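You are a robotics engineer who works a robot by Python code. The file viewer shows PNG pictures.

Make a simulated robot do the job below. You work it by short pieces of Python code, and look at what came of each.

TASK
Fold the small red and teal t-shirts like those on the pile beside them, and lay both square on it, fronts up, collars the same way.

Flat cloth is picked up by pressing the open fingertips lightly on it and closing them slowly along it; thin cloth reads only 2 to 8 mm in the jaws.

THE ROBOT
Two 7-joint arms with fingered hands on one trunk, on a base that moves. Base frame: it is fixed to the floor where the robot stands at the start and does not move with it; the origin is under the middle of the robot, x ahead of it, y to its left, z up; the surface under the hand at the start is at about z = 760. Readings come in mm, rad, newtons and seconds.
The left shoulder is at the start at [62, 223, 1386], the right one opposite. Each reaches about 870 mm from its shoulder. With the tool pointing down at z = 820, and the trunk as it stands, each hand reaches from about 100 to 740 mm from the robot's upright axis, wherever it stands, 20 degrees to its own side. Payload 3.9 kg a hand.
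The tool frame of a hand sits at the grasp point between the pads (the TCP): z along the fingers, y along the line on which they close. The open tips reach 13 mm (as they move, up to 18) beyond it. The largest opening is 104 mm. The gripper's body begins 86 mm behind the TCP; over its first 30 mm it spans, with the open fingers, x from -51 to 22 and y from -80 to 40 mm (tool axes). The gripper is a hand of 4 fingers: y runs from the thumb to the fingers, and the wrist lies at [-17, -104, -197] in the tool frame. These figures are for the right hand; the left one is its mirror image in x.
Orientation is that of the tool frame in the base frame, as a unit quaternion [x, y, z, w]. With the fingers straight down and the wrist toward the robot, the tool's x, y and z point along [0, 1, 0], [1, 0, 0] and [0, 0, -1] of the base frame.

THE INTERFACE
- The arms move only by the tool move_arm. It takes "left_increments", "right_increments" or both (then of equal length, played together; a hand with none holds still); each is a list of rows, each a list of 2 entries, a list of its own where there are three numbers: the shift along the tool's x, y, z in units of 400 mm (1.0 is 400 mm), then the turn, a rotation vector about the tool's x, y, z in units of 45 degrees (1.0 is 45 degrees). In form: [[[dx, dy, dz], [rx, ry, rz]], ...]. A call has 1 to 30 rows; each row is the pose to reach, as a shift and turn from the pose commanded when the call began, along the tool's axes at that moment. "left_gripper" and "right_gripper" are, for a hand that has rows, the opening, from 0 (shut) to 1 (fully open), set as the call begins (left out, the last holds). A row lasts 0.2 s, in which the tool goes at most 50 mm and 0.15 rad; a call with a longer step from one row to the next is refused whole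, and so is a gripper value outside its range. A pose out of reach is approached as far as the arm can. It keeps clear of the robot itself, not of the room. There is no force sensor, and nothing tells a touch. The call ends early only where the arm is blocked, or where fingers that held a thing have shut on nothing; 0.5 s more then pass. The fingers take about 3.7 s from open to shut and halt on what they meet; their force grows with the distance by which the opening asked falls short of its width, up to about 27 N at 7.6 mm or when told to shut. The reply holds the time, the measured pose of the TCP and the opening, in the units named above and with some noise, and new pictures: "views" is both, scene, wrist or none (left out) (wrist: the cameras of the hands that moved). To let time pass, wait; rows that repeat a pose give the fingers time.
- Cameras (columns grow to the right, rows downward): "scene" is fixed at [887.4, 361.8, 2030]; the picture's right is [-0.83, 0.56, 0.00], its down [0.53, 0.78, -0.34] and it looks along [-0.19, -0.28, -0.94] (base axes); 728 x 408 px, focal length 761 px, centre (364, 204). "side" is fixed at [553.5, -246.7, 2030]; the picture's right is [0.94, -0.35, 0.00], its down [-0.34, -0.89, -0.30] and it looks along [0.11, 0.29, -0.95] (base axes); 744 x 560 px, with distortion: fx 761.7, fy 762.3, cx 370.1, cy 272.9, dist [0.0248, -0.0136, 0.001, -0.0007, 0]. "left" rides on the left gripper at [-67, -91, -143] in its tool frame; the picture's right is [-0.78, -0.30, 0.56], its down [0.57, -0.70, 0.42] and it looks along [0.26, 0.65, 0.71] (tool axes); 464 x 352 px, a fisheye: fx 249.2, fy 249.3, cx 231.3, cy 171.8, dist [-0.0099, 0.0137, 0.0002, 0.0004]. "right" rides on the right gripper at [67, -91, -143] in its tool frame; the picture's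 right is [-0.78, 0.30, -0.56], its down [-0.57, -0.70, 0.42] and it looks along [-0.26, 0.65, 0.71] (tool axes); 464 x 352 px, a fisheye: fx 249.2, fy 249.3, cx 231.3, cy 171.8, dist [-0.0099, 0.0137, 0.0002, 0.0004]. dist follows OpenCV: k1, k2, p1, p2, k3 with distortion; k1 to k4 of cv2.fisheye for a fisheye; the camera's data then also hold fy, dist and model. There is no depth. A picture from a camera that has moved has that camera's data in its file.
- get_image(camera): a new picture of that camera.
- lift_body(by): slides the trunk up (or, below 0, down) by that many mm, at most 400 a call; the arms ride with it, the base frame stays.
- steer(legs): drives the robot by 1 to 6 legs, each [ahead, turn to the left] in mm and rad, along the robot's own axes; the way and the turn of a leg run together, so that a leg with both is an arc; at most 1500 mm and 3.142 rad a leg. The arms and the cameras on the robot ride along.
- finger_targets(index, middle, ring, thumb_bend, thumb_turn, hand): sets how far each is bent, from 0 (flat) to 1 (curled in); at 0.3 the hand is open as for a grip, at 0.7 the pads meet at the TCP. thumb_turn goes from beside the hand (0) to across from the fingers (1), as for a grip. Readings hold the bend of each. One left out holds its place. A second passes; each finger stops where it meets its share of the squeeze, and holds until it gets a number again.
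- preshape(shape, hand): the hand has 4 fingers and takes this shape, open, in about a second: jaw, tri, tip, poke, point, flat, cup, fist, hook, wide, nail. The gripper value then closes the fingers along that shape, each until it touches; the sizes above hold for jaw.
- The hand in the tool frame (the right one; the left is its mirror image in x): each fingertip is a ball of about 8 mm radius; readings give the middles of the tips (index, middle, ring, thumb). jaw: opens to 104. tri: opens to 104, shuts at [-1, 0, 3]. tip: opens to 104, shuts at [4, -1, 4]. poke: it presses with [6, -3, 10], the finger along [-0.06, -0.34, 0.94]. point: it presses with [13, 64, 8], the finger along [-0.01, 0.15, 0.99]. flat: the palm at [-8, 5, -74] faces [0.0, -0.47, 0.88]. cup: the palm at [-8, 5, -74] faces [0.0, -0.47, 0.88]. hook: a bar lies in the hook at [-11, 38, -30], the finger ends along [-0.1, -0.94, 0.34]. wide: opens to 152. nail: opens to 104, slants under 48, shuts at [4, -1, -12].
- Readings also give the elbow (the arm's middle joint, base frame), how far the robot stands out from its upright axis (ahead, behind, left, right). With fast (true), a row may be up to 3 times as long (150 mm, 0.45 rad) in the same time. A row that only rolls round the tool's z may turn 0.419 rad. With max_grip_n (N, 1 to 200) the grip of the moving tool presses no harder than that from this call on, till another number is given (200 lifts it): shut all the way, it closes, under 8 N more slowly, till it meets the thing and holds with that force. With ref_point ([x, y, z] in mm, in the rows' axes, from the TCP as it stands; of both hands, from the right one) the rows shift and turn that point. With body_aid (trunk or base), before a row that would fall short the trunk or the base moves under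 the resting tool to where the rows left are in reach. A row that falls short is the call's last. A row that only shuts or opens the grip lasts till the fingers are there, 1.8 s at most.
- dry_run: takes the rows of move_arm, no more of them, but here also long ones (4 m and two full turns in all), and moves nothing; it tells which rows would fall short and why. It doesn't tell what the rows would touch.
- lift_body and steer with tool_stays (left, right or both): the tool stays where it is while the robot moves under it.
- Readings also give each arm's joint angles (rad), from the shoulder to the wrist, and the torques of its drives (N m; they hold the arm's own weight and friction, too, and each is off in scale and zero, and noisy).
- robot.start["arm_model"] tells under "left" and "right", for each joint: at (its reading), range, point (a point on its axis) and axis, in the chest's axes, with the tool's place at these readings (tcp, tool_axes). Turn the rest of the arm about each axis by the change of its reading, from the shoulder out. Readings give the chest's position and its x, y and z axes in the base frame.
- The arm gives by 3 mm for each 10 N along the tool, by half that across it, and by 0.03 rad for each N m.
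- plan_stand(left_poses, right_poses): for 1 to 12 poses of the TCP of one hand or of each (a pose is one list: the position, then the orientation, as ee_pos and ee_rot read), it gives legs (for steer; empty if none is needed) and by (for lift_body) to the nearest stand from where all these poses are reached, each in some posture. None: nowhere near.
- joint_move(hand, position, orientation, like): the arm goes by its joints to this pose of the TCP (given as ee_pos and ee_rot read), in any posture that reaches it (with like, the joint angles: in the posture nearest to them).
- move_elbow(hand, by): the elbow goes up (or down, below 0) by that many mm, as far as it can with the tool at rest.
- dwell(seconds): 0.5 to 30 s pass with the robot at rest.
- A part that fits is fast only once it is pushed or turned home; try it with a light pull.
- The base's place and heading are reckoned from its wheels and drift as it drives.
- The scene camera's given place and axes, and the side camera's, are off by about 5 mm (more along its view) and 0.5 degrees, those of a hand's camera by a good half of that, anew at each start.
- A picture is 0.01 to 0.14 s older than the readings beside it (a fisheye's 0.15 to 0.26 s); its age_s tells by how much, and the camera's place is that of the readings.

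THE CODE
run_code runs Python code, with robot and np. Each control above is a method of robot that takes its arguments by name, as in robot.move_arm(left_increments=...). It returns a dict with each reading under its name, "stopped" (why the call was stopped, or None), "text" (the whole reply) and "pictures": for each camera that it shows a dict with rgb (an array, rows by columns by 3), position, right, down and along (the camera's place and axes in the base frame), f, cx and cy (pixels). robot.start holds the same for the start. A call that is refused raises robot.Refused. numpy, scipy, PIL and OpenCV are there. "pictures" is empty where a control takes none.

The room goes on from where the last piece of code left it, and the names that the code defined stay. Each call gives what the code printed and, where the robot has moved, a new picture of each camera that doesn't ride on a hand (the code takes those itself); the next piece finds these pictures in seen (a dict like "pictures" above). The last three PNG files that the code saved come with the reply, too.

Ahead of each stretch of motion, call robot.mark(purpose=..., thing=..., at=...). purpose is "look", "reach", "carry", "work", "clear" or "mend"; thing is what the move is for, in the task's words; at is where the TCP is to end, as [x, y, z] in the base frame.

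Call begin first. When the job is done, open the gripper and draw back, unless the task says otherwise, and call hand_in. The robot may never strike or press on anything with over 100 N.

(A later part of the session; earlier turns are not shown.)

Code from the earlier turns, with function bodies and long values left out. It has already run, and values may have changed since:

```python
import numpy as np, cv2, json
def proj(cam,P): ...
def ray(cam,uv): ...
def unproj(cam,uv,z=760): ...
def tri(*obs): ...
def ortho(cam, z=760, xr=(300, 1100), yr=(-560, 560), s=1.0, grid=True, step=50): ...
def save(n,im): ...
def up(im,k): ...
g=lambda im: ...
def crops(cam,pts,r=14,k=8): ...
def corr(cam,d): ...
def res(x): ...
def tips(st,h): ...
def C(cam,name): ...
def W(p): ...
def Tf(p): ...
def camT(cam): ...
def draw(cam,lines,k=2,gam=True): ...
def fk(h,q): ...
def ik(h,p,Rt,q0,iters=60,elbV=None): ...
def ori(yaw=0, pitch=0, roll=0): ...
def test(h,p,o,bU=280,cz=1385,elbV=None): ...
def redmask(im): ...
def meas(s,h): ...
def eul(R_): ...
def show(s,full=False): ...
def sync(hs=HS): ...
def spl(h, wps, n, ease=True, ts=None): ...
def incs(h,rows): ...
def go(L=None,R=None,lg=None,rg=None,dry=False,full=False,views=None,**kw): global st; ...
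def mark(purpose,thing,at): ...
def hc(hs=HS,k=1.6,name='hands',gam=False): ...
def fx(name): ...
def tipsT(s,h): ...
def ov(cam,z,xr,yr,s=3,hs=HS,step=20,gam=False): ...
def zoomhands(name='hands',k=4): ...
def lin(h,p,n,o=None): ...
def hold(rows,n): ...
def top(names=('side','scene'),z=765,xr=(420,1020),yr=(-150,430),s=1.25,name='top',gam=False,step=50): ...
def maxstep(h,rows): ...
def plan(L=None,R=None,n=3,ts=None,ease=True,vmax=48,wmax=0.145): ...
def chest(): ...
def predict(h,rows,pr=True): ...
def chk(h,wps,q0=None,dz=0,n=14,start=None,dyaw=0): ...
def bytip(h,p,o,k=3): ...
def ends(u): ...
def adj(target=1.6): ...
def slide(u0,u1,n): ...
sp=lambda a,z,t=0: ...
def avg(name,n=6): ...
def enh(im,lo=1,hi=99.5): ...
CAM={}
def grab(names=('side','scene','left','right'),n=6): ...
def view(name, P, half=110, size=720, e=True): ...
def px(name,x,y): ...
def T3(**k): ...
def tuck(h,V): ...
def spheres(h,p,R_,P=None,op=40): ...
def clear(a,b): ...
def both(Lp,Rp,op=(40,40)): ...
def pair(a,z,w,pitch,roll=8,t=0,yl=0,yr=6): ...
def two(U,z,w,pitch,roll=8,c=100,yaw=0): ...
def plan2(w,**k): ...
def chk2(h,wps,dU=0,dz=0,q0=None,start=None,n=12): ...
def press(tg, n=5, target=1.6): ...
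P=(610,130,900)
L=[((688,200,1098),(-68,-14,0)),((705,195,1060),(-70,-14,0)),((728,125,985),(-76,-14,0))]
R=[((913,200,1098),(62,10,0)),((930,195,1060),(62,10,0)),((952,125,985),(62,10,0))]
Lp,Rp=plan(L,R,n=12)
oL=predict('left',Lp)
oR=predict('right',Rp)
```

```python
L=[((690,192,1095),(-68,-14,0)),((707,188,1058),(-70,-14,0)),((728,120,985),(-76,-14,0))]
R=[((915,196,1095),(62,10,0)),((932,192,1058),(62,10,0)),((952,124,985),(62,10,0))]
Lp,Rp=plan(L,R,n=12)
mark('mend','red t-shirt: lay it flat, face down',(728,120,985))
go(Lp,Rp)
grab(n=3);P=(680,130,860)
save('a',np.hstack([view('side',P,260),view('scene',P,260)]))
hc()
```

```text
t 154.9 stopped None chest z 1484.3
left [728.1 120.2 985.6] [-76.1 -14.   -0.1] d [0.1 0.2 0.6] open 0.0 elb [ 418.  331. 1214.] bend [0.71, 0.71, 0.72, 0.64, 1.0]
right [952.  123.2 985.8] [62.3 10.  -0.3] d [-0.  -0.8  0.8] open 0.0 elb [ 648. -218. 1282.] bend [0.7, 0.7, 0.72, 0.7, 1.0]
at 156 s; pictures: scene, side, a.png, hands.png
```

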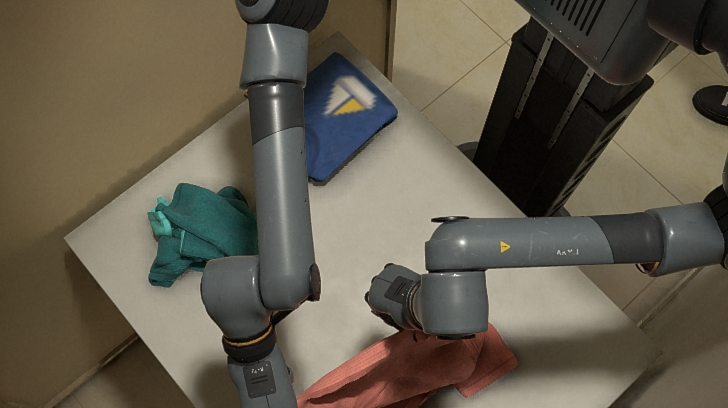

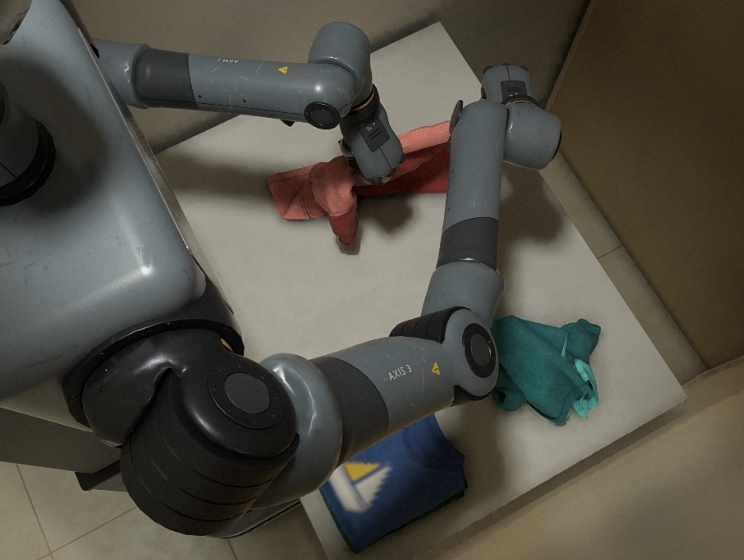

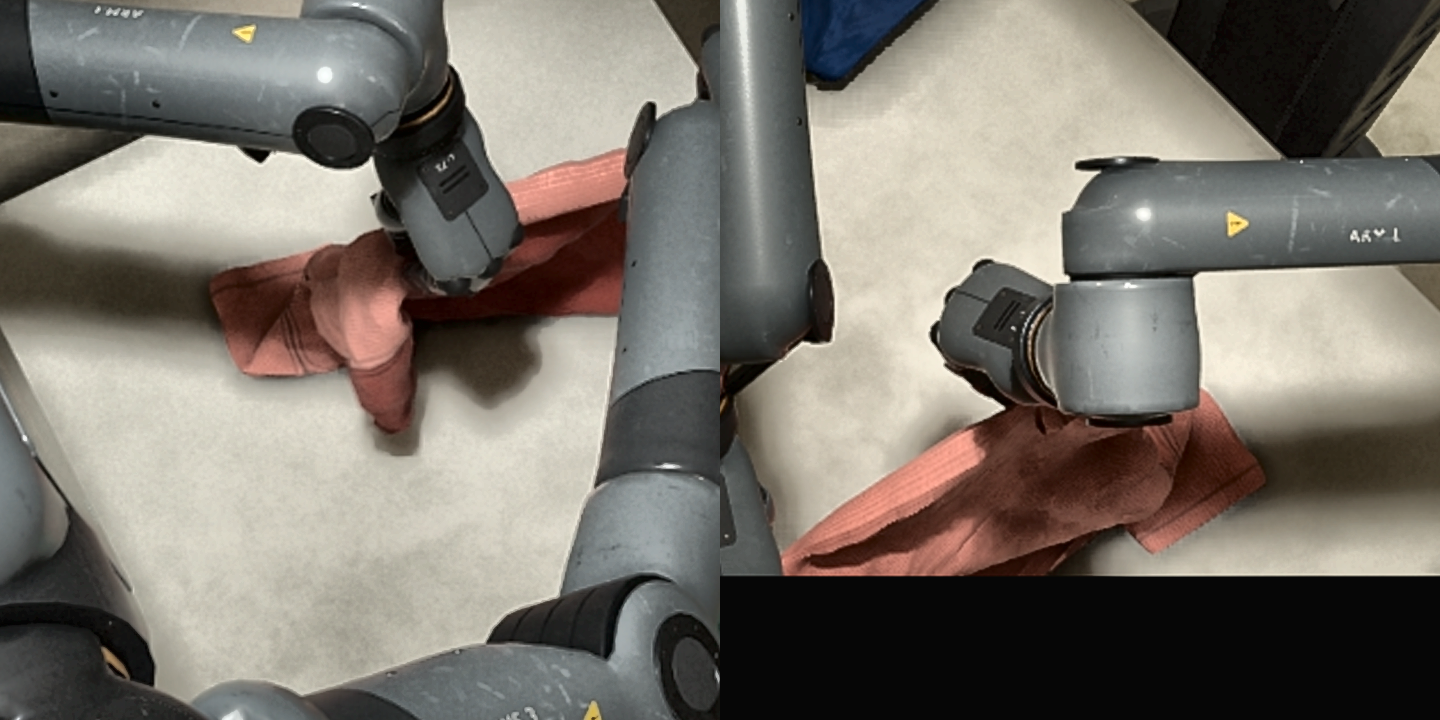

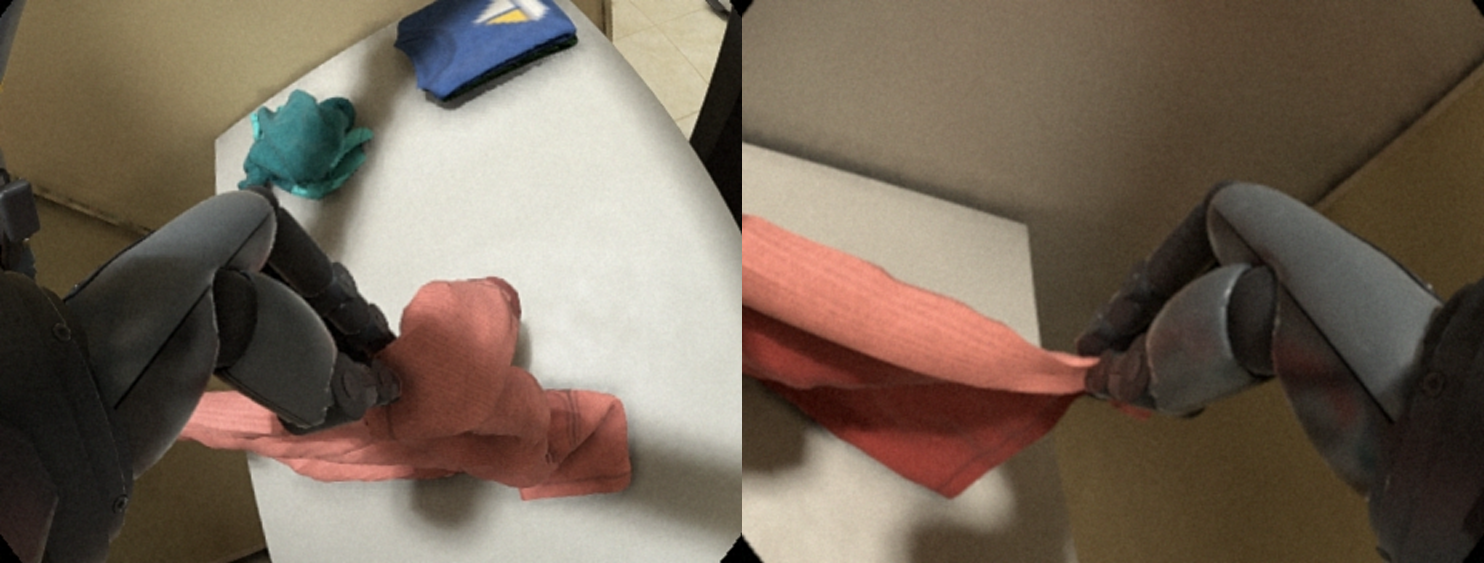

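```python
mark('mend','red t-shirt: lay it flat, face down',(740,-80,800))
st=robot.lift_body(by=-160,tool_stays='both');sync();show(st,True)
L=[((738,15,885),(-84,-12,0)),((742,-55,825),(-86,-8,0))]
R=[((962,15,885),(64,10,0)),((966,-55,825),(66,8,0))]
Lp,Rp=plan(L,R,n=8);r=both(Lp,Rp,(0,0));print(r)
if r[0]>10 and r[1]>10 and r[2]>10 and r[3]<2:
    go(Lp,Rp)
    grab(n=3);P=(720,80,790)
    save('a',np.hstack([view('side',P,280),view('scene',P,280)]))
    hc()
```

```text
t 158.5 stopped None chest z 1325.7
left [728.6 120.4 986.6] [-76.1 -14.   -0.1] d [0. 0. 0.] open 0.0 elb [ 453.  333. 1058.] bend [0.71, 0.71, 0.72, 0.64, 1.0]
   tips [[-6.9, 1.0, 3.4], [10.5, 1.5, 5.7], [29.8, 1.3, 1.0], [0.8, -16.3, 3.6]] tq [6.85, 0.71, 3.06, 6.55, -0.55, 0.44, -0.02] q [0.007, 0.433, -0.461, 2.37, 0.686, -1.778, -0.501]
right [952.5 123.8 987. ] [62.1 10.1 -0.3] d [0. 0. 0.] open 0.0 elb [ 668. -268. 1152.] bend [0.7, 0.7, 0.72, 0.7, 1.0]
   tips [[7.5, 2.0, 4.1], [-10.4, 6.8, 4.7], [-28.1, -0.1, 0.9], [-4.0, -9.3, 4.6]] tq [12.4, -0.01, 10.77, 5.84, -0.91, 1.3, -0.05] q [0.813, 0.367, -0.958, 1.515, 0.862, -0.836, 0.003]
left 8 rows; max err 0.0 0.00 outer elbow [ 455.  331. 1057.] outer wrist [ 734.  169. 1195.] end q [ 0.15  0.18 -0.86  1.73  0.52 -1.26 -0.62]
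right 8 rows; max err 0.0 0.00 outer elbow [ 636. -327. 1139.] outer wrist [ 928. -181. 1005.] end q [ 0.67  0.54 -0.94  1.23  1.43 -0.66 -0.77]
hands 44 (row 0) left wall 58 right wall 42 lowest body z 839
(np.float64(44.365948652410665), np.float64(57.63704151968153), np.float64(42.10589905542548), np.float64(0.021686872863578212))
t 160.7 stopped None chest z 1323.6
left [740.9 -55.6 824.4] [-85.9  -8.1   0.1] d [-1.1 -0.6 -0.6] open 0.0 elb [ 499.  263. 1045.] bend [0.71, 0.71, 0.72, 0.64, 1.0]
right [965.3 -54.8 824. ] [66.1  8.   0. ] d [-0.7  0.2 -1. ] open 0.0 elb [ 634. -326. 1135.] bend [0.7, 0.7, 0.72, 0.7, 1.0]
at 161 s; pictures: scene, side, a.png, hands.png
```

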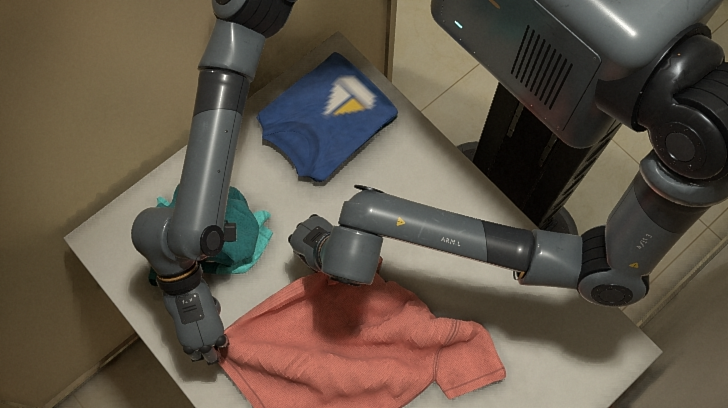

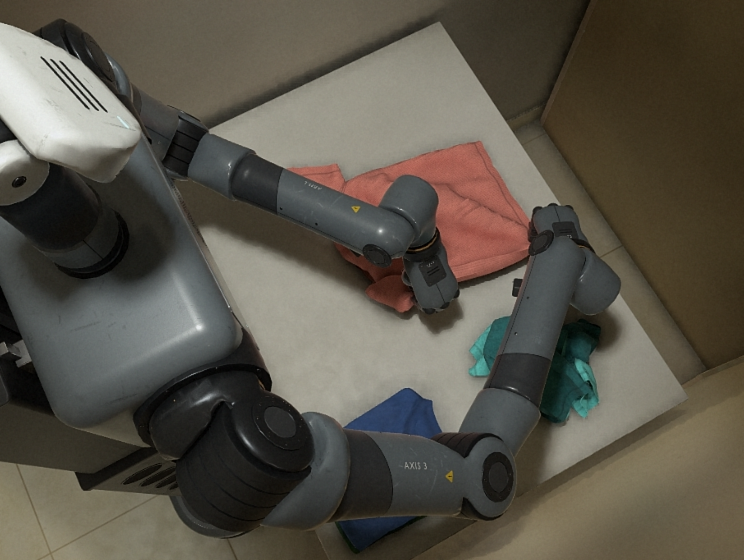

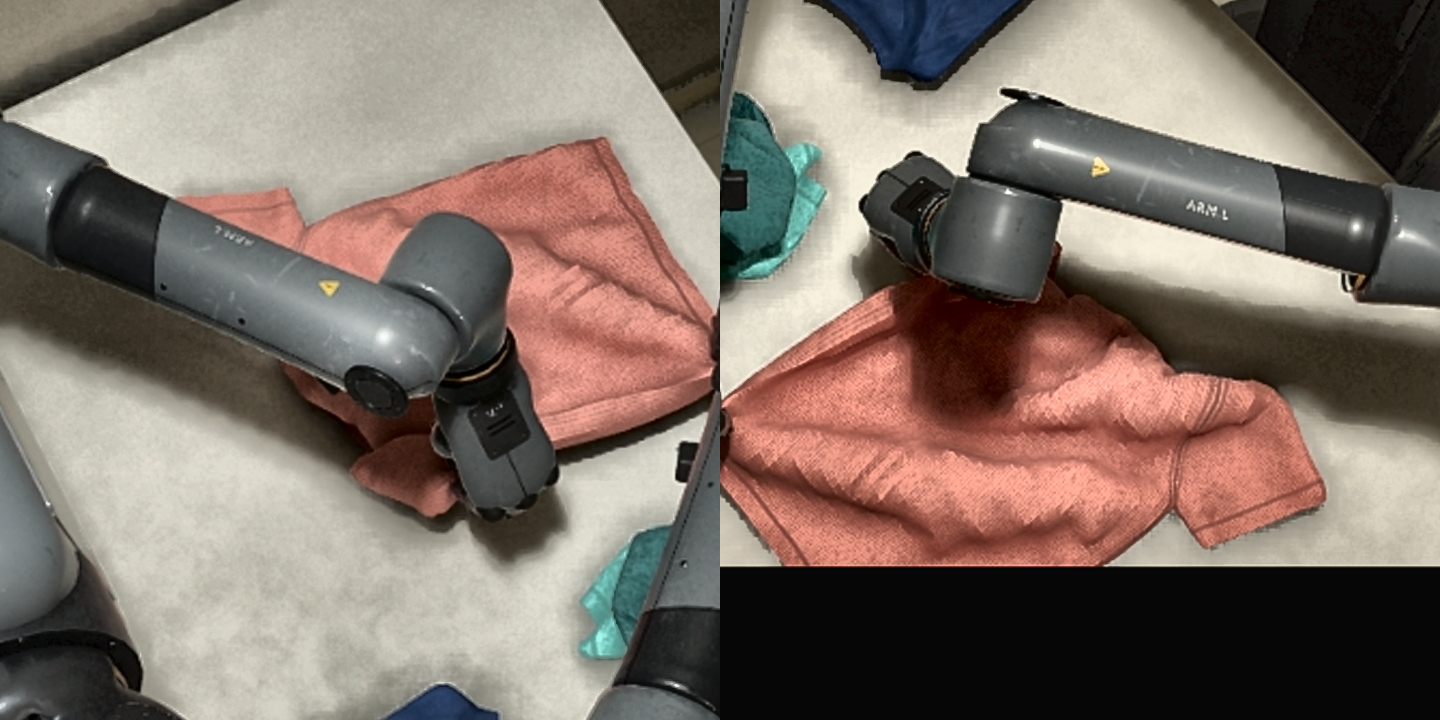

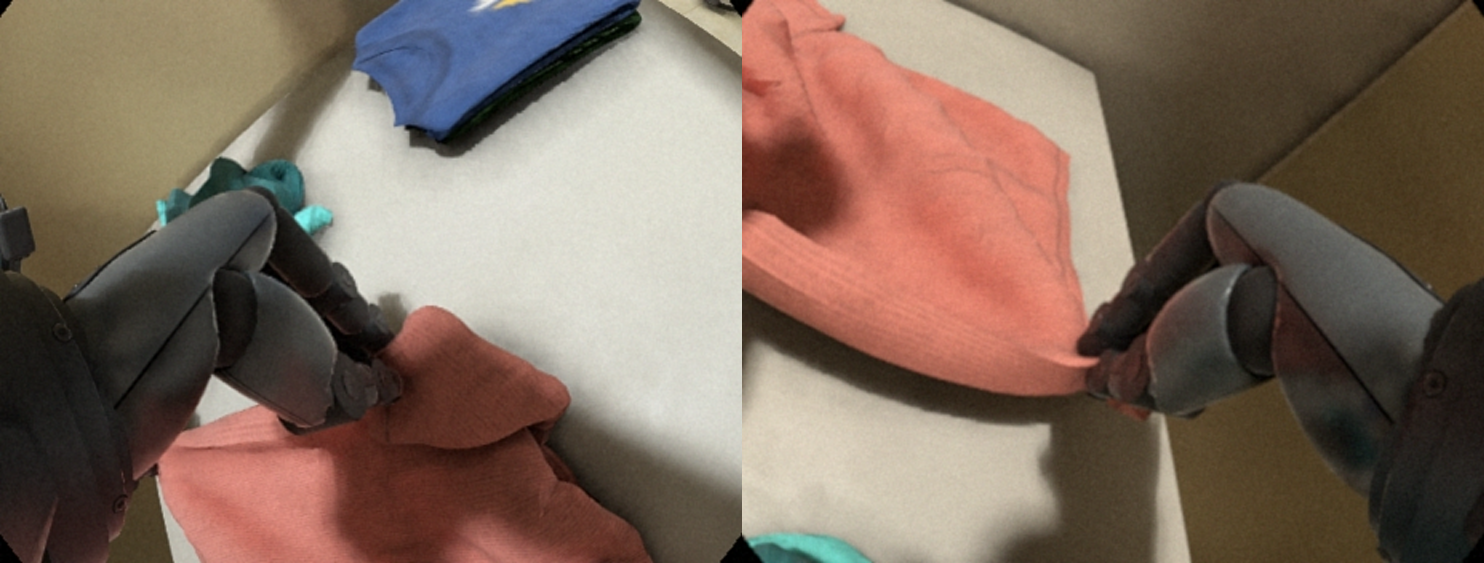

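```python
mark('mend','red t-shirt: set the edge down and let go',(742,-72,792))
Lp,Rp=plan([((742,-72,792),(-86,-6,0))],[((966,-72,790),(66,6,0))],n=3);go(Lp,Rp)
Lp,Rp=plan([((742,-72,797),(-86,-6,0))],[((966,-72,795),(66,6,0))],n=4,ease=False);go(Lp,Rp,lg=0.4,rg=0.4)
L=[((738,-60,860),(-80,-6,0)),((660,120,900),(-35,-8,0)),((600,230,900),(-10,-10,0))]
R=[((960,-75,860),(62,6,0)),((880,-100,920),(40,0,0)),((740,-150,930),(10,-5,0))]
Lp,Rp=plan(L,R,n=8);r=both(Lp,Rp);print(r)
hc()
```

```text
t 161.9 stopped None chest z 1323.6
left [741.5 -73.  791.2] [-86.3  -5.9   0.1] d [-0.5 -1.  -0.8] open 0.0 elb [ 511.  261. 1048.] bend [0.71, 0.71, 0.72, 0.64, 1.0]
right [965.1 -71.3 789.9] [66.1  6.1  0.1] d [-0.9  0.7 -0.1] open 0.0 elb [ 637. -311. 1130.] bend [0.7, 0.7, 0.72, 0.7, 1.0]
t 163.1 stopped None chest z 1323.7
left [741.9 -73.4 796.2] [-86.3  -5.9   0.1] d [-0.1 -1.4 -0.8] open 42.8 elb [ 511.  262. 1048.] bend [0.54, 0.54, 0.54, 0.54, 1.0]
right [965.4 -72.3 794.2] [66.   6.   0.1] d [-0.6 -0.3 -0.8] open 41.4 elb [ 636. -313. 1131.] bend [0.54, 0.54, 0.54, 0.55, 1.0]
left 14 rows; max err 26.6 0.05 outer elbow [ 280.  342. 1099.] outer wrist [ 532.  261. 1094.] end q [-0.93  0.48 -0.38  2.48 -0.01 -1.04  0.2 ]
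right 14 rows; max err 0.0 0.00 outer elbow [ 427. -442. 1134.] outer wrist [ 919. -193. 1040.] end q [-0.1   0.93 -0.79  2.39  0.07 -1.23  0.95]
hands 62 (row 1) left wall 47 right wall -73 lowest body z 817
(np.float64(61.621523020717234), np.float64(47.26158275744854), np.float64(-73.44049464196144), np.float64(26.58441791353178))
at 163 s; pictures: scene, side, hands.png
```

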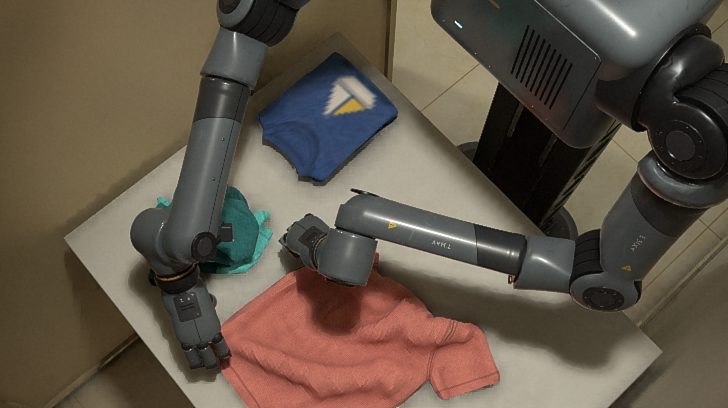

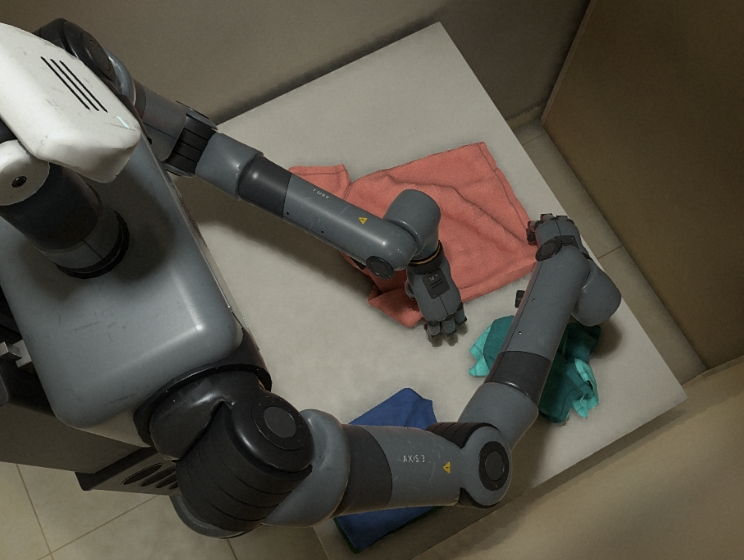

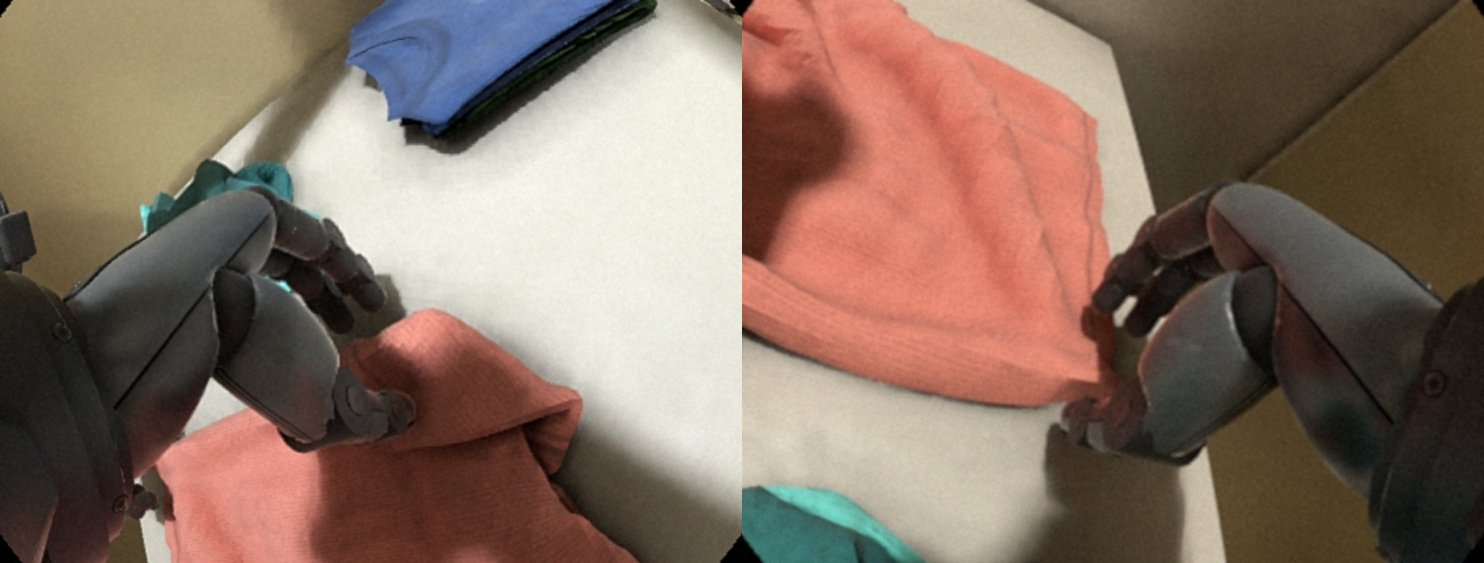

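```python
mark('clear','red t-shirt',(742,-73,896))
st=robot.lift_body(by=100);sync();show(st)
for dU in (-60,-90,-120):
    print(dU)
    chk2('left',[((600,120,900),(-30,-8,0)),((585,215,775),(0,0,0)),((800,300,1100),(0,20,0)),((1000,320,1200),(0,30,0)),((570,320,790),(0,-10,0))],dU=dU)
    chk2('right',[((760,-60,900),(30,-8,0)),((690,-50,775),(0,0,0)),((800,-100,1100),(0,20,0)),((1000,-100,1200),(0,30,0)),((570,-100,790),(0,-10,0))],dU=dU)
hc()
```

```text
t 164.9 stopped None chest z 1423.6
left [742.1 -72.8 896.2] [-86.1  -5.7   0.1] d [0. 0. 0.] open 42.8 elb [ 511.  262. 1148.] bend [0.54, 0.54, 0.54, 0.53, 1.0]
right [965.5 -72.3 893.2] [66.1  6.   0.1] d [0. 0. 0.] open 41.8 elb [ 636. -313. 1232.] bend [0.54, 0.54, 0.54, 0.54, 1.0]
-60
left [600 120 900] (-30, -8, 0) err 0/0 q [-0.53  0.39 -0.66  2.1  -0.04 -0.94  0.08] elb [ 229.  306. 1178.] ext 313 wr [ 543.  173. 1109.]
left [585 215 775] (0, 0, 0) err 0/0 q [-0.67  0.03 -0.3   1.6  -0.34 -0.33  0.32] elb [ 204.  209. 1179.] ext 302 wr [481. 232. 972.]
left [ 800  300 1100] (0, 20, 0) err 0/0 q [-0.31  0.44 -0.13  2.25  0.1  -0.89  0.36] elb [ 297.  342. 1167.] ext 342 wr [ 635.  317. 1249.]
left [1000  320 1200] (0, 30, 0) err 0/0 q [ 0.32  0.49 -0.11  1.75  0.22 -0.84  0.34] elb [ 487.  352. 1190.] ext 354 wr [ 811.  337. 1318.]
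left [570 320 790] (0, -10, 0) err 0/0 q [-0.61  0.39 -0.28  1.73  0.11 -0.58  0.24] elb [ 210.  313. 1191.] ext 355 wr [ 501.  337. 1002.]
right [760 -60 900] (30, -8, 0) err 0/0 q [ 0.19  0.53 -0.93  1.74  0.22 -0.97  0.52] elb [ 448. -344. 1170.] ext -354 wr [ 702. -113. 1109.]
right [690 -50 775] (0, 0, 0) err 0/0 q [-0.15  0.18 -0.84  1.26 -0.73 -0.7   1.31] elb [ 346. -252. 1136.] ext -338 wr [586. -67. 972.]
right [ 800 -100 1100] (0, 20, 0) err 0/0 q [-0.09  0.37 -0.69  2.16 -0.48 -1.13  0.86] elb [ 367. -310. 1147.] ext -310 wr [ 635. -117. 1249.]
right [1000 -100 1200] (0, 30, 0) err 0/0 q [ 0.46  0.29 -0.5   1.69 -0.27 -1.02  0.8 ] elb [ 534. -276. 1185.] ext -307 wr [ 811. -117. 1318.]
right [ 570 -100  790] (0, -10, 0) err 0/0 q [-0.45  0.35 -0.83  1.63 -0.56 -0.79  1.1 ] elb [ 256. -296. 1165.] ext -305 wr [ 501. -117. 1002.]
-90
left [600 120 900] (-30, -8, 0) err 0/0 q [-0.43  0.37 -0.63  2.05  0.01 -0.98  0.07] elb [ 226.  305. 1166.] ext 310 wr [ 543.  173. 1109.]
left [585 215 775] (0, 0, 0) err 0/0 q [-0.58  0.04 -0.29  1.56 -0.32 -0.38  0.33] elb [ 195.  215. 1167.] ext 301 wr [481. 232. 972.]
left [ 800  300 1100] (0, 20, 0) err 0/0 q [-0.21  0.42 -0.13  2.16  0.11 -0.91  0.34] elb [ 299.  338. 1159.] ext 338 wr [ 635.  317. 1249.]
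left [1000  320 1200] (0, 30, 0) err 0/0 q [ 0.41  0.46 -0.11  1.62  0.23 -0.81  0.31] elb [ 483.  341. 1199.] ext 346 wr [ 811.  337. 1318.]
left [570 320 790] (0, -10, 0) err 0/0 q [-0.53  0.37 -0.27  1.69  0.13 -0.63  0.22] elb [ 202.  312. 1179.] ext 347 wr [ 501.  337. 1002.]
right [760 -60 900] (30, -8, 0) err 0/0 q [ 0.27  0.51 -0.93  1.65  0.28 -0.95  0.5 ] elb [ 443. -336. 1175.] ext -348 wr [ 702. -113. 1109.]
right [690 -50 775] (0, 0, 0) err 0/0 q [-0.06  0.17 -0.84  1.2  -0.66 -0.7   1.3 ] elb [ 343. -249. 1134.] ext -332 wr [586. -67. 972.]
right [ 800 -100 1100] (0, 20, 0) err 0/0 q [ 0.01  0.38 -0.67  2.08 -0.42 -1.13  0.87] elb [ 368. -312. 1148.] ext -312 wr [ 635. -117. 1249.]
right [1000 -100 1200] (0, 30, 0) err 0/0 q [ 0.55  0.3  -0.51  1.57 -0.23 -0.97  0.83] elb [ 526. -275. 1200.] ext -309 wr [ 811. -117. 1318.]
right [ 570 -100  790] (0, -10, 0) err 0/0 q [-0.36  0.35 -0.83  1.6  -0.49 -0.82  1.08] elb [ 252. -298. 1157.] ext -306 wr [ 501. -117. 1002.]
-120
left [600 120 900] (-30, -8, 0) err 0/0 q [-0.34  0.35 -0.61  2.    0.06 -1.01  0.06] elb [ 223.  303. 1156.] ext 307 wr [ 543.  173. 1109.]
left [585 215 775] (0, 0, 0) err 0/0 q [-0.5   0.05 -0.29  1.52 -0.31 -0.41  0.35] elb [ 188.  220. 1156.] ext 300 wr [481. 232. 972.]
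left [ 800  300 1100] (0, 20, 0) err 0/0 q [-0.11  0.41 -0.13  2.07  0.13 -0.92  0.32] elb [ 300.  335. 1155.] ext 335 wr [ 635.  317. 1249.]
left [1000  320 1200] (0, 30, 0) err 0/0 q [ 0.51  0.44 -0.11  1.48  0.24 -0.77  0.28] elb [ 479.  331. 1211.] ext 339 wr [ 811.  337. 1318.]
left [570 320 790] (0, -10, 0) err 0/0 q [-0.45  0.36 -0.26  1.64  0.15 -0.66  0.21] elb [ 196.  312. 1168.] ext 340 wr [ 501.  337. 1002.]
right [760 -60 900] (30, -8, 0) err 0/0 q [ 0.35  0.49 -0.93  1.56  0.35 -0.93  0.48] elb [ 437. -328. 1181.] ext -341 wr [ 702. -113. 1109.]
right [690 -50 775] (0, 0, 0) err 0/0 q [ 0.03  0.15 -0.84  1.13 -0.6  -0.69  1.29] elb [ 340. -245. 1135.] ext -323 wr [586. -67. 972.]
right [ 800 -100 1100] (0, 20, 0) err 0/0 q [ 0.1   0.39 -0.65  2.   -0.36 -1.12  0.88] elb [ 366. -313. 1153.] ext -313 wr [ 635. -117. 1249.]
right [1000 -100 1200] (0, 30, 0) err 0/0 q [ 0.64  0.31 -0.52  1.44 -0.2  -0.92  0.86] elb [ 518. -271. 1217.] ext -310 wr [ 811. -117. 1318.]
right [ 570 -100  790] (0, -10, 0) err 0/0 q [-0.27  0.35 -0.84  1.57 -0.42 -0.84  1.06] elb [ 248. -299. 1150.] ext -306 wr [ 501. -117. 1002.]
at 165 s; pictures: scene, side, hands.png
```

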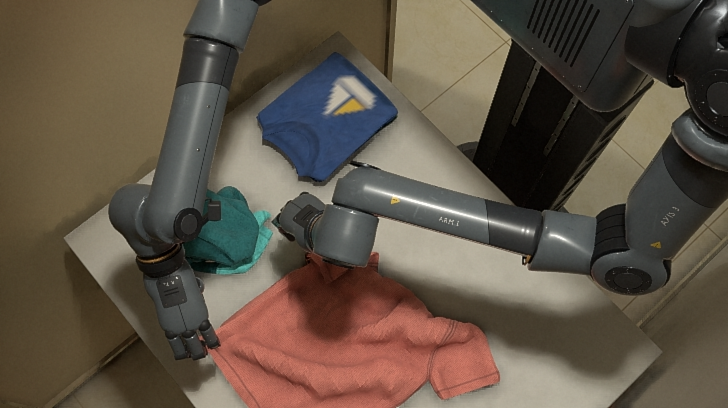

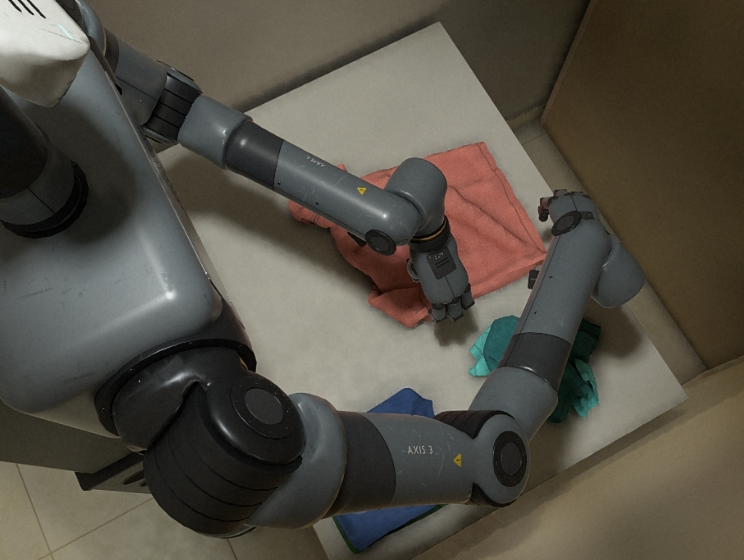

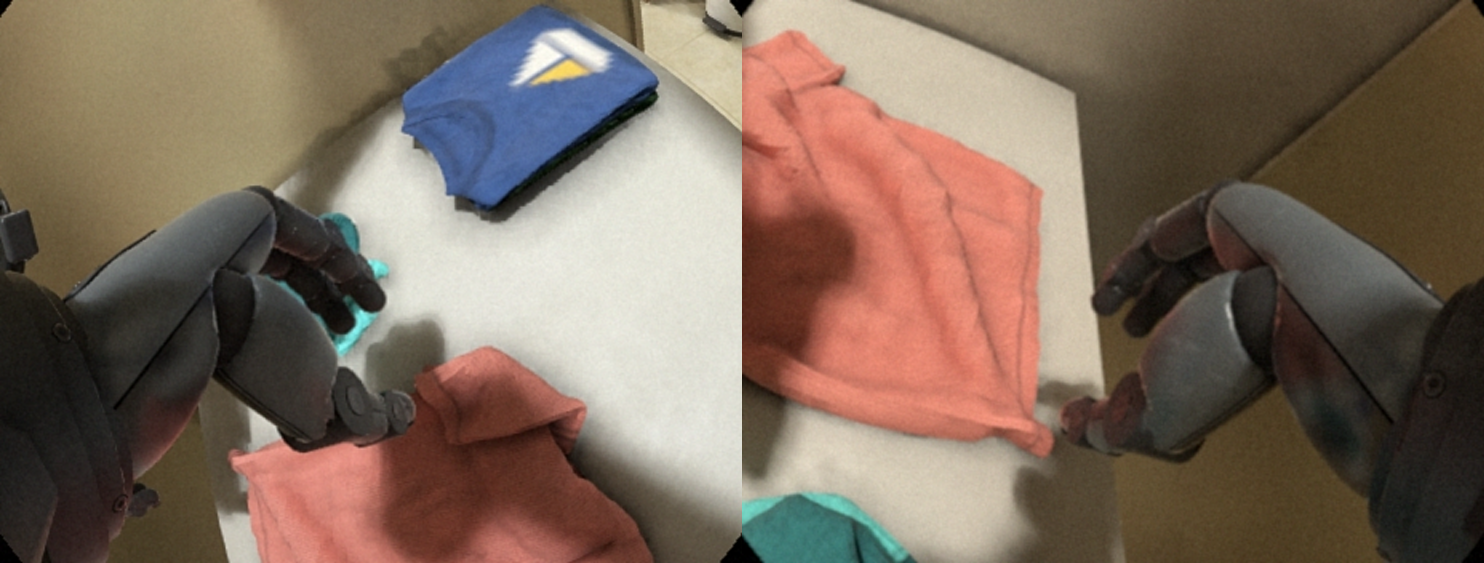

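```python
grab(n=4);L0=CAM['left']
mark('reach','red t-shirt sleeves',(642,-73,896))
st=robot.steer(legs=[[-100,0]]);sync();show(st);print(chest()[0])
grab(n=4)
save('a',np.hstack([enh(ortho(CAM[c],z=772,xr=(500,1020),yr=(-150,300),s=1.6)) for c in ('side','scene')]))
save('b',np.hstack([enh(ortho(c,z=775,xr=(580,820),yr=(-140,100),s=3,step=20)) for c in (L0,CAM['left'])]))
```

```text
t 166.6 stopped None chest z 1423.6
left [641.1 -73.6 896.5] [-86.1  -5.7   0.1] d [0. 0. 0.] open 42.8 elb [ 409.  261. 1148.] bend [0.54, 0.54, 0.54, 0.53, 1.0]
right [864.8 -72.9 893.4] [66.1  6.   0.1] d [0. 0. 0.] open 41.8 elb [ 535. -315. 1232.] bend [0.54, 0.54, 0.54, 0.54, 1.0]
[ 257.966   -0.986 1423.6  ]
at 167 s; pictures: scene, side, a.png, b.png
```

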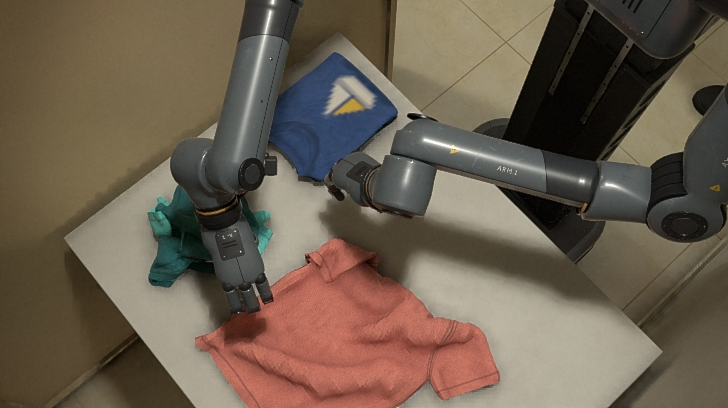

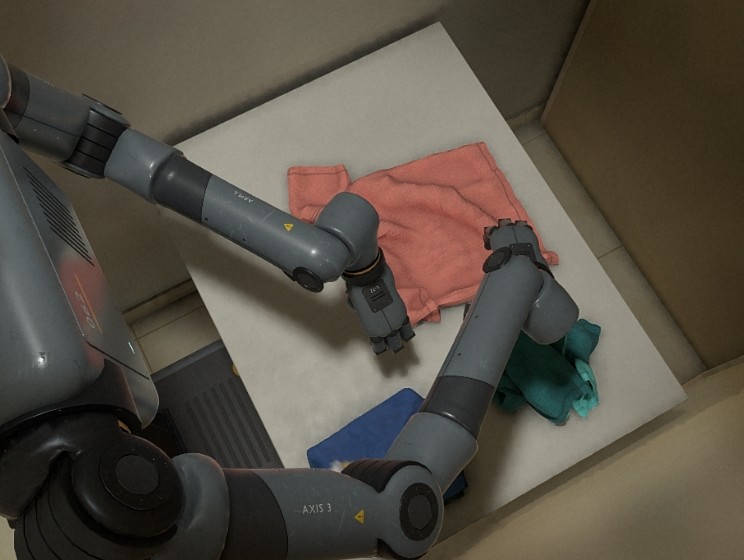

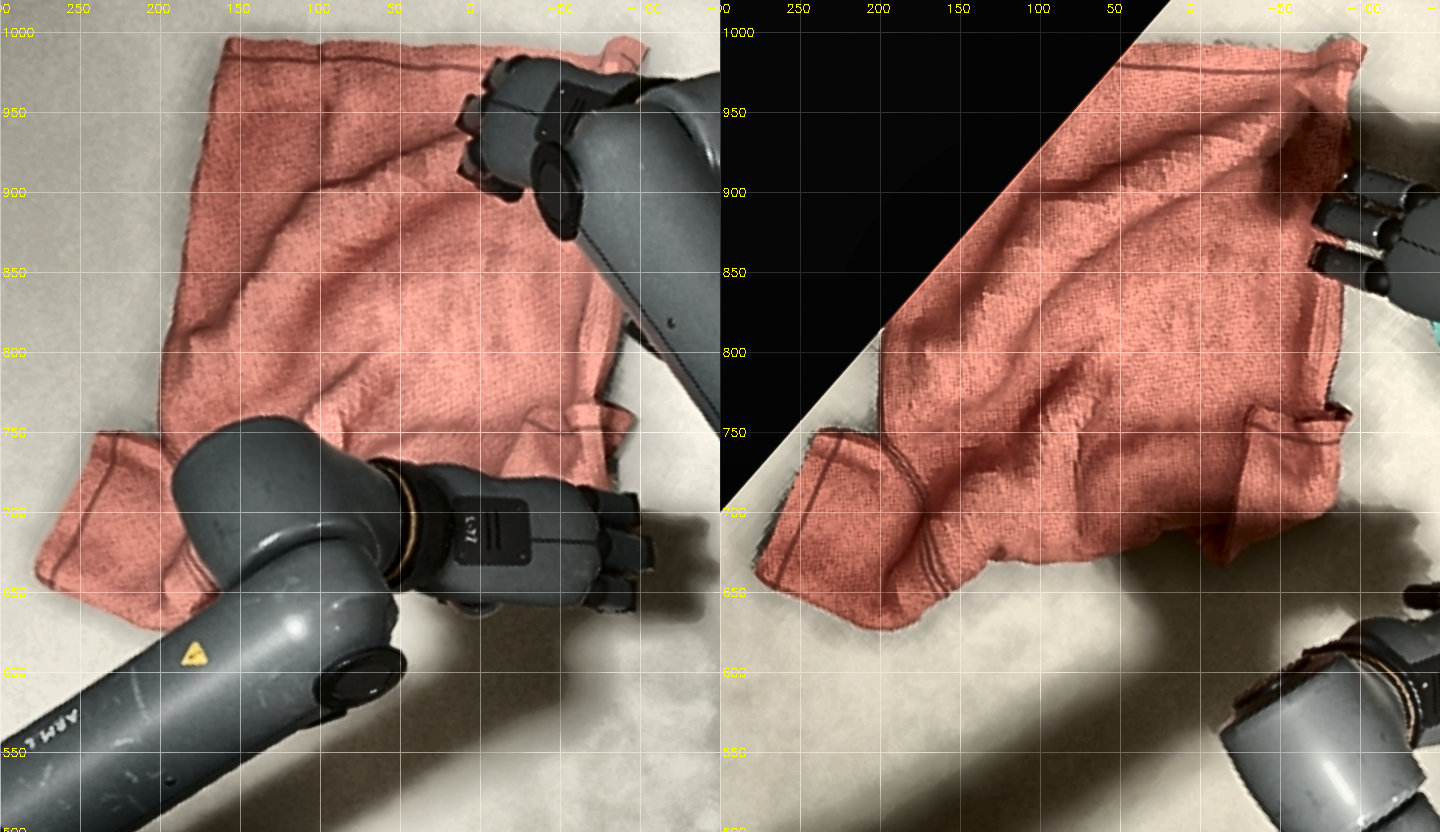

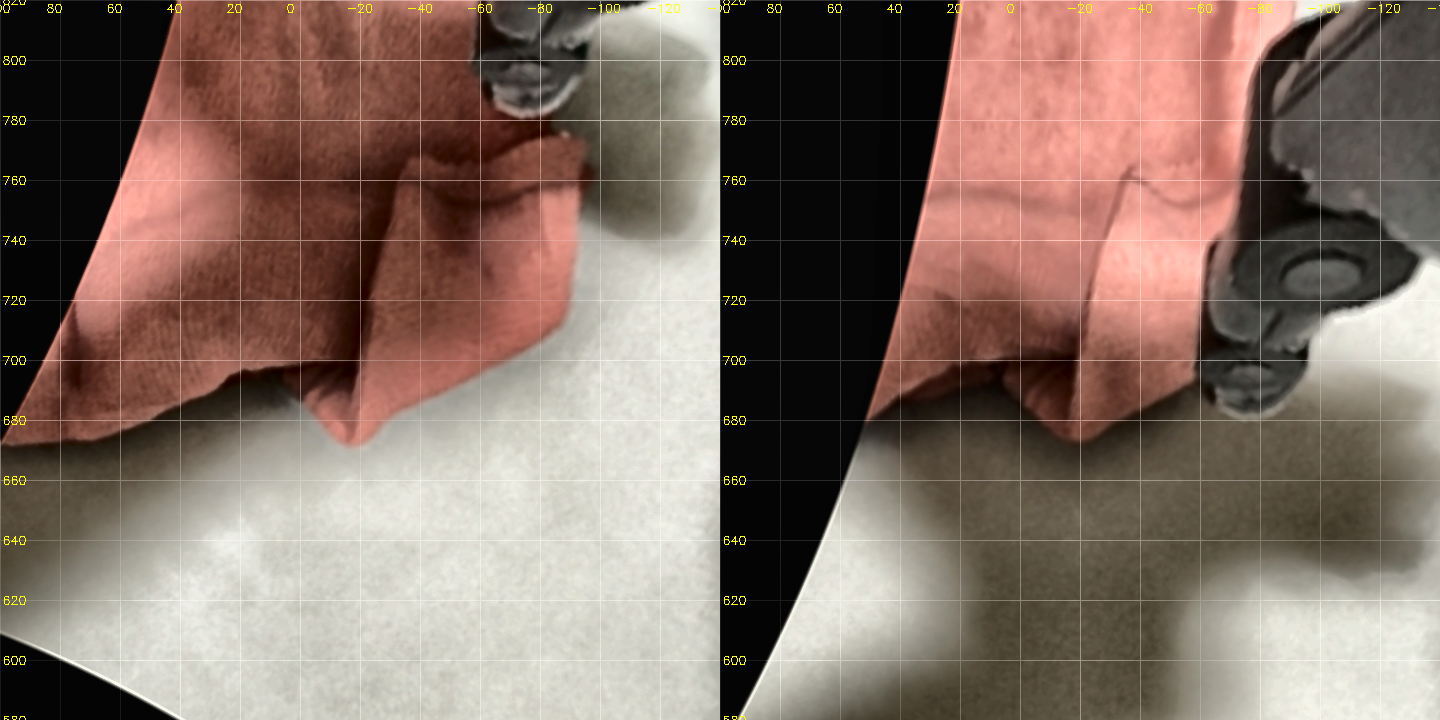

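```python
L=[((635,40,900),(-50,-5,0)),((640,190,840),(-5,0,0))]
R=[((790,-60,895),(50,3,0)),((672,-30,845),(15,0,0))]
Lp,Rp=plan(L,R,n=8);r=both(Lp,Rp);print(r)
if r[0]>10 and r[1]>10 and r[2]>10 and r[3]<2:
    mark('reach','red t-shirt shoulders',(672,-30,845))
    go(Lp,Rp,lg=0.38,rg=0.32)
    grab(n=4)
    save('a',np.hstack([enh(ov(CAM['left'],768,(580,780),(100,300),s=3.5)),enh(ov(CAM['right'],772,(600,800),(-130,70),s=3.5))]))
    hc()
```

```text
left 12 rows; max err 0.0 0.00 outer elbow [ 285.  300. 1146.] outer wrist [ 537.  216. 1037.] end q [-0.47  0.13 -0.39  1.74 -0.21 -0.64  0.29]
right 12 rows; max err 0.0 0.00 outer elbow [ 469. -358. 1203.] outer wrist [ 820. -191. 1079.] end q [-0.16  0.22 -0.81  1.56 -0.4  -0.77  0.76]
hands 41 (row 2) left wall 89 right wall 11 lowest body z 857
(np.float64(40.798549782688156), np.float64(88.57933404933698), np.float64(11.30116213383468), np.float64(0.02616064620466158))
t 169.5 stopped None chest z 1423.5
left [638.9 190.2 840.2] [-5.  -0.2  0.2] d [-1.1  0.2  0.2] open 39.5 elb [ 215.  261. 1156.] bend [0.55, 0.55, 0.54, 0.54, 1.0]
right [671.1 -29.9 845.7] [14.9  0.1 -0.1] d [-0.9  0.1  0.7] open 34.0 elb [ 302. -264. 1137.] bend [0.58, 0.57, 0.57, 0.57, 1.0]
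at 169 s; pictures: scene, side, a.png, hands.png
```

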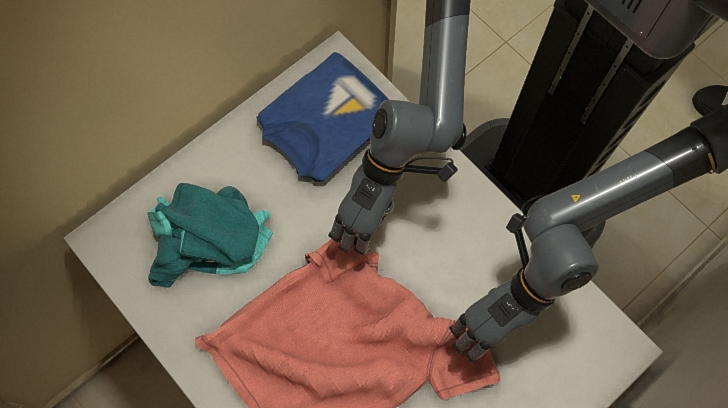

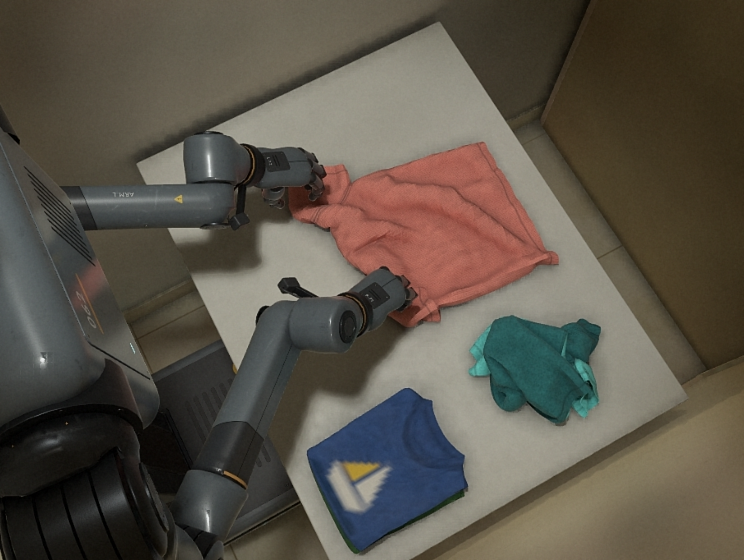

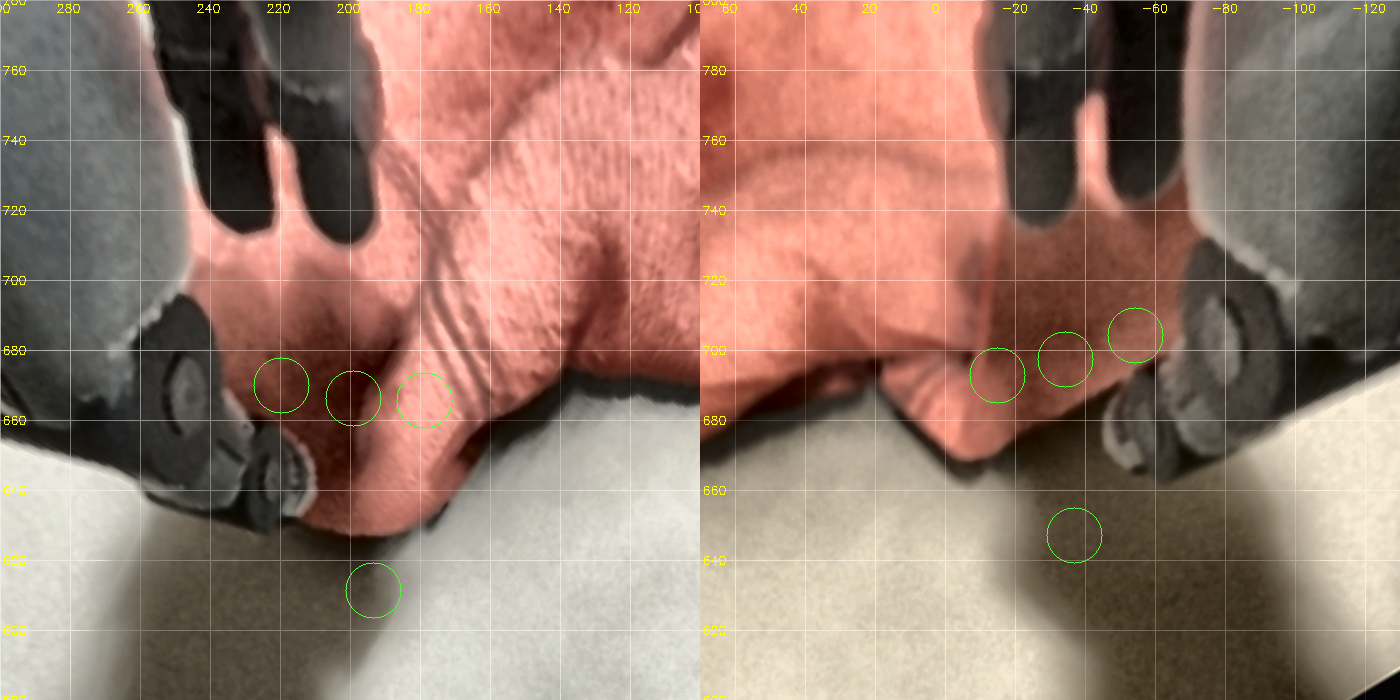

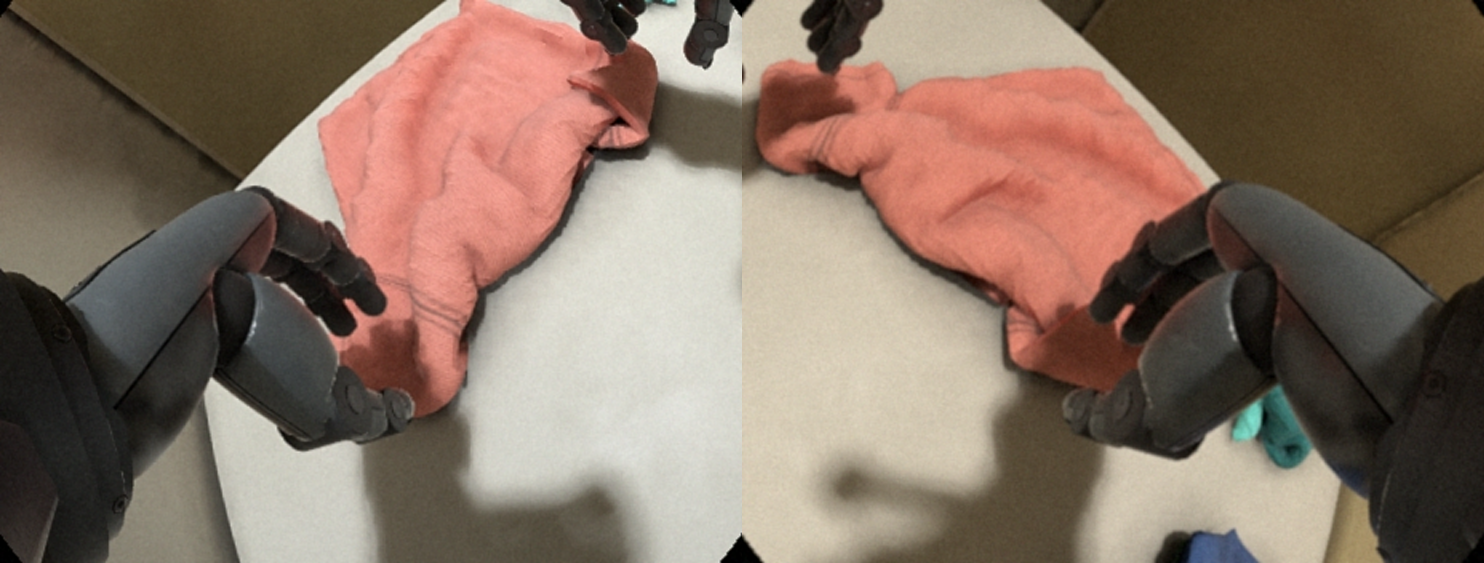

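```python
P=(700,-25,775)
save('a',np.hstack([view('left',P,90),view('right',P,90)]))
save('b',np.hstack([view('scene',P,90),view('right',(660,190,775),110)]))
```

```text
at 169 s; pictures: a.png, b.png
```

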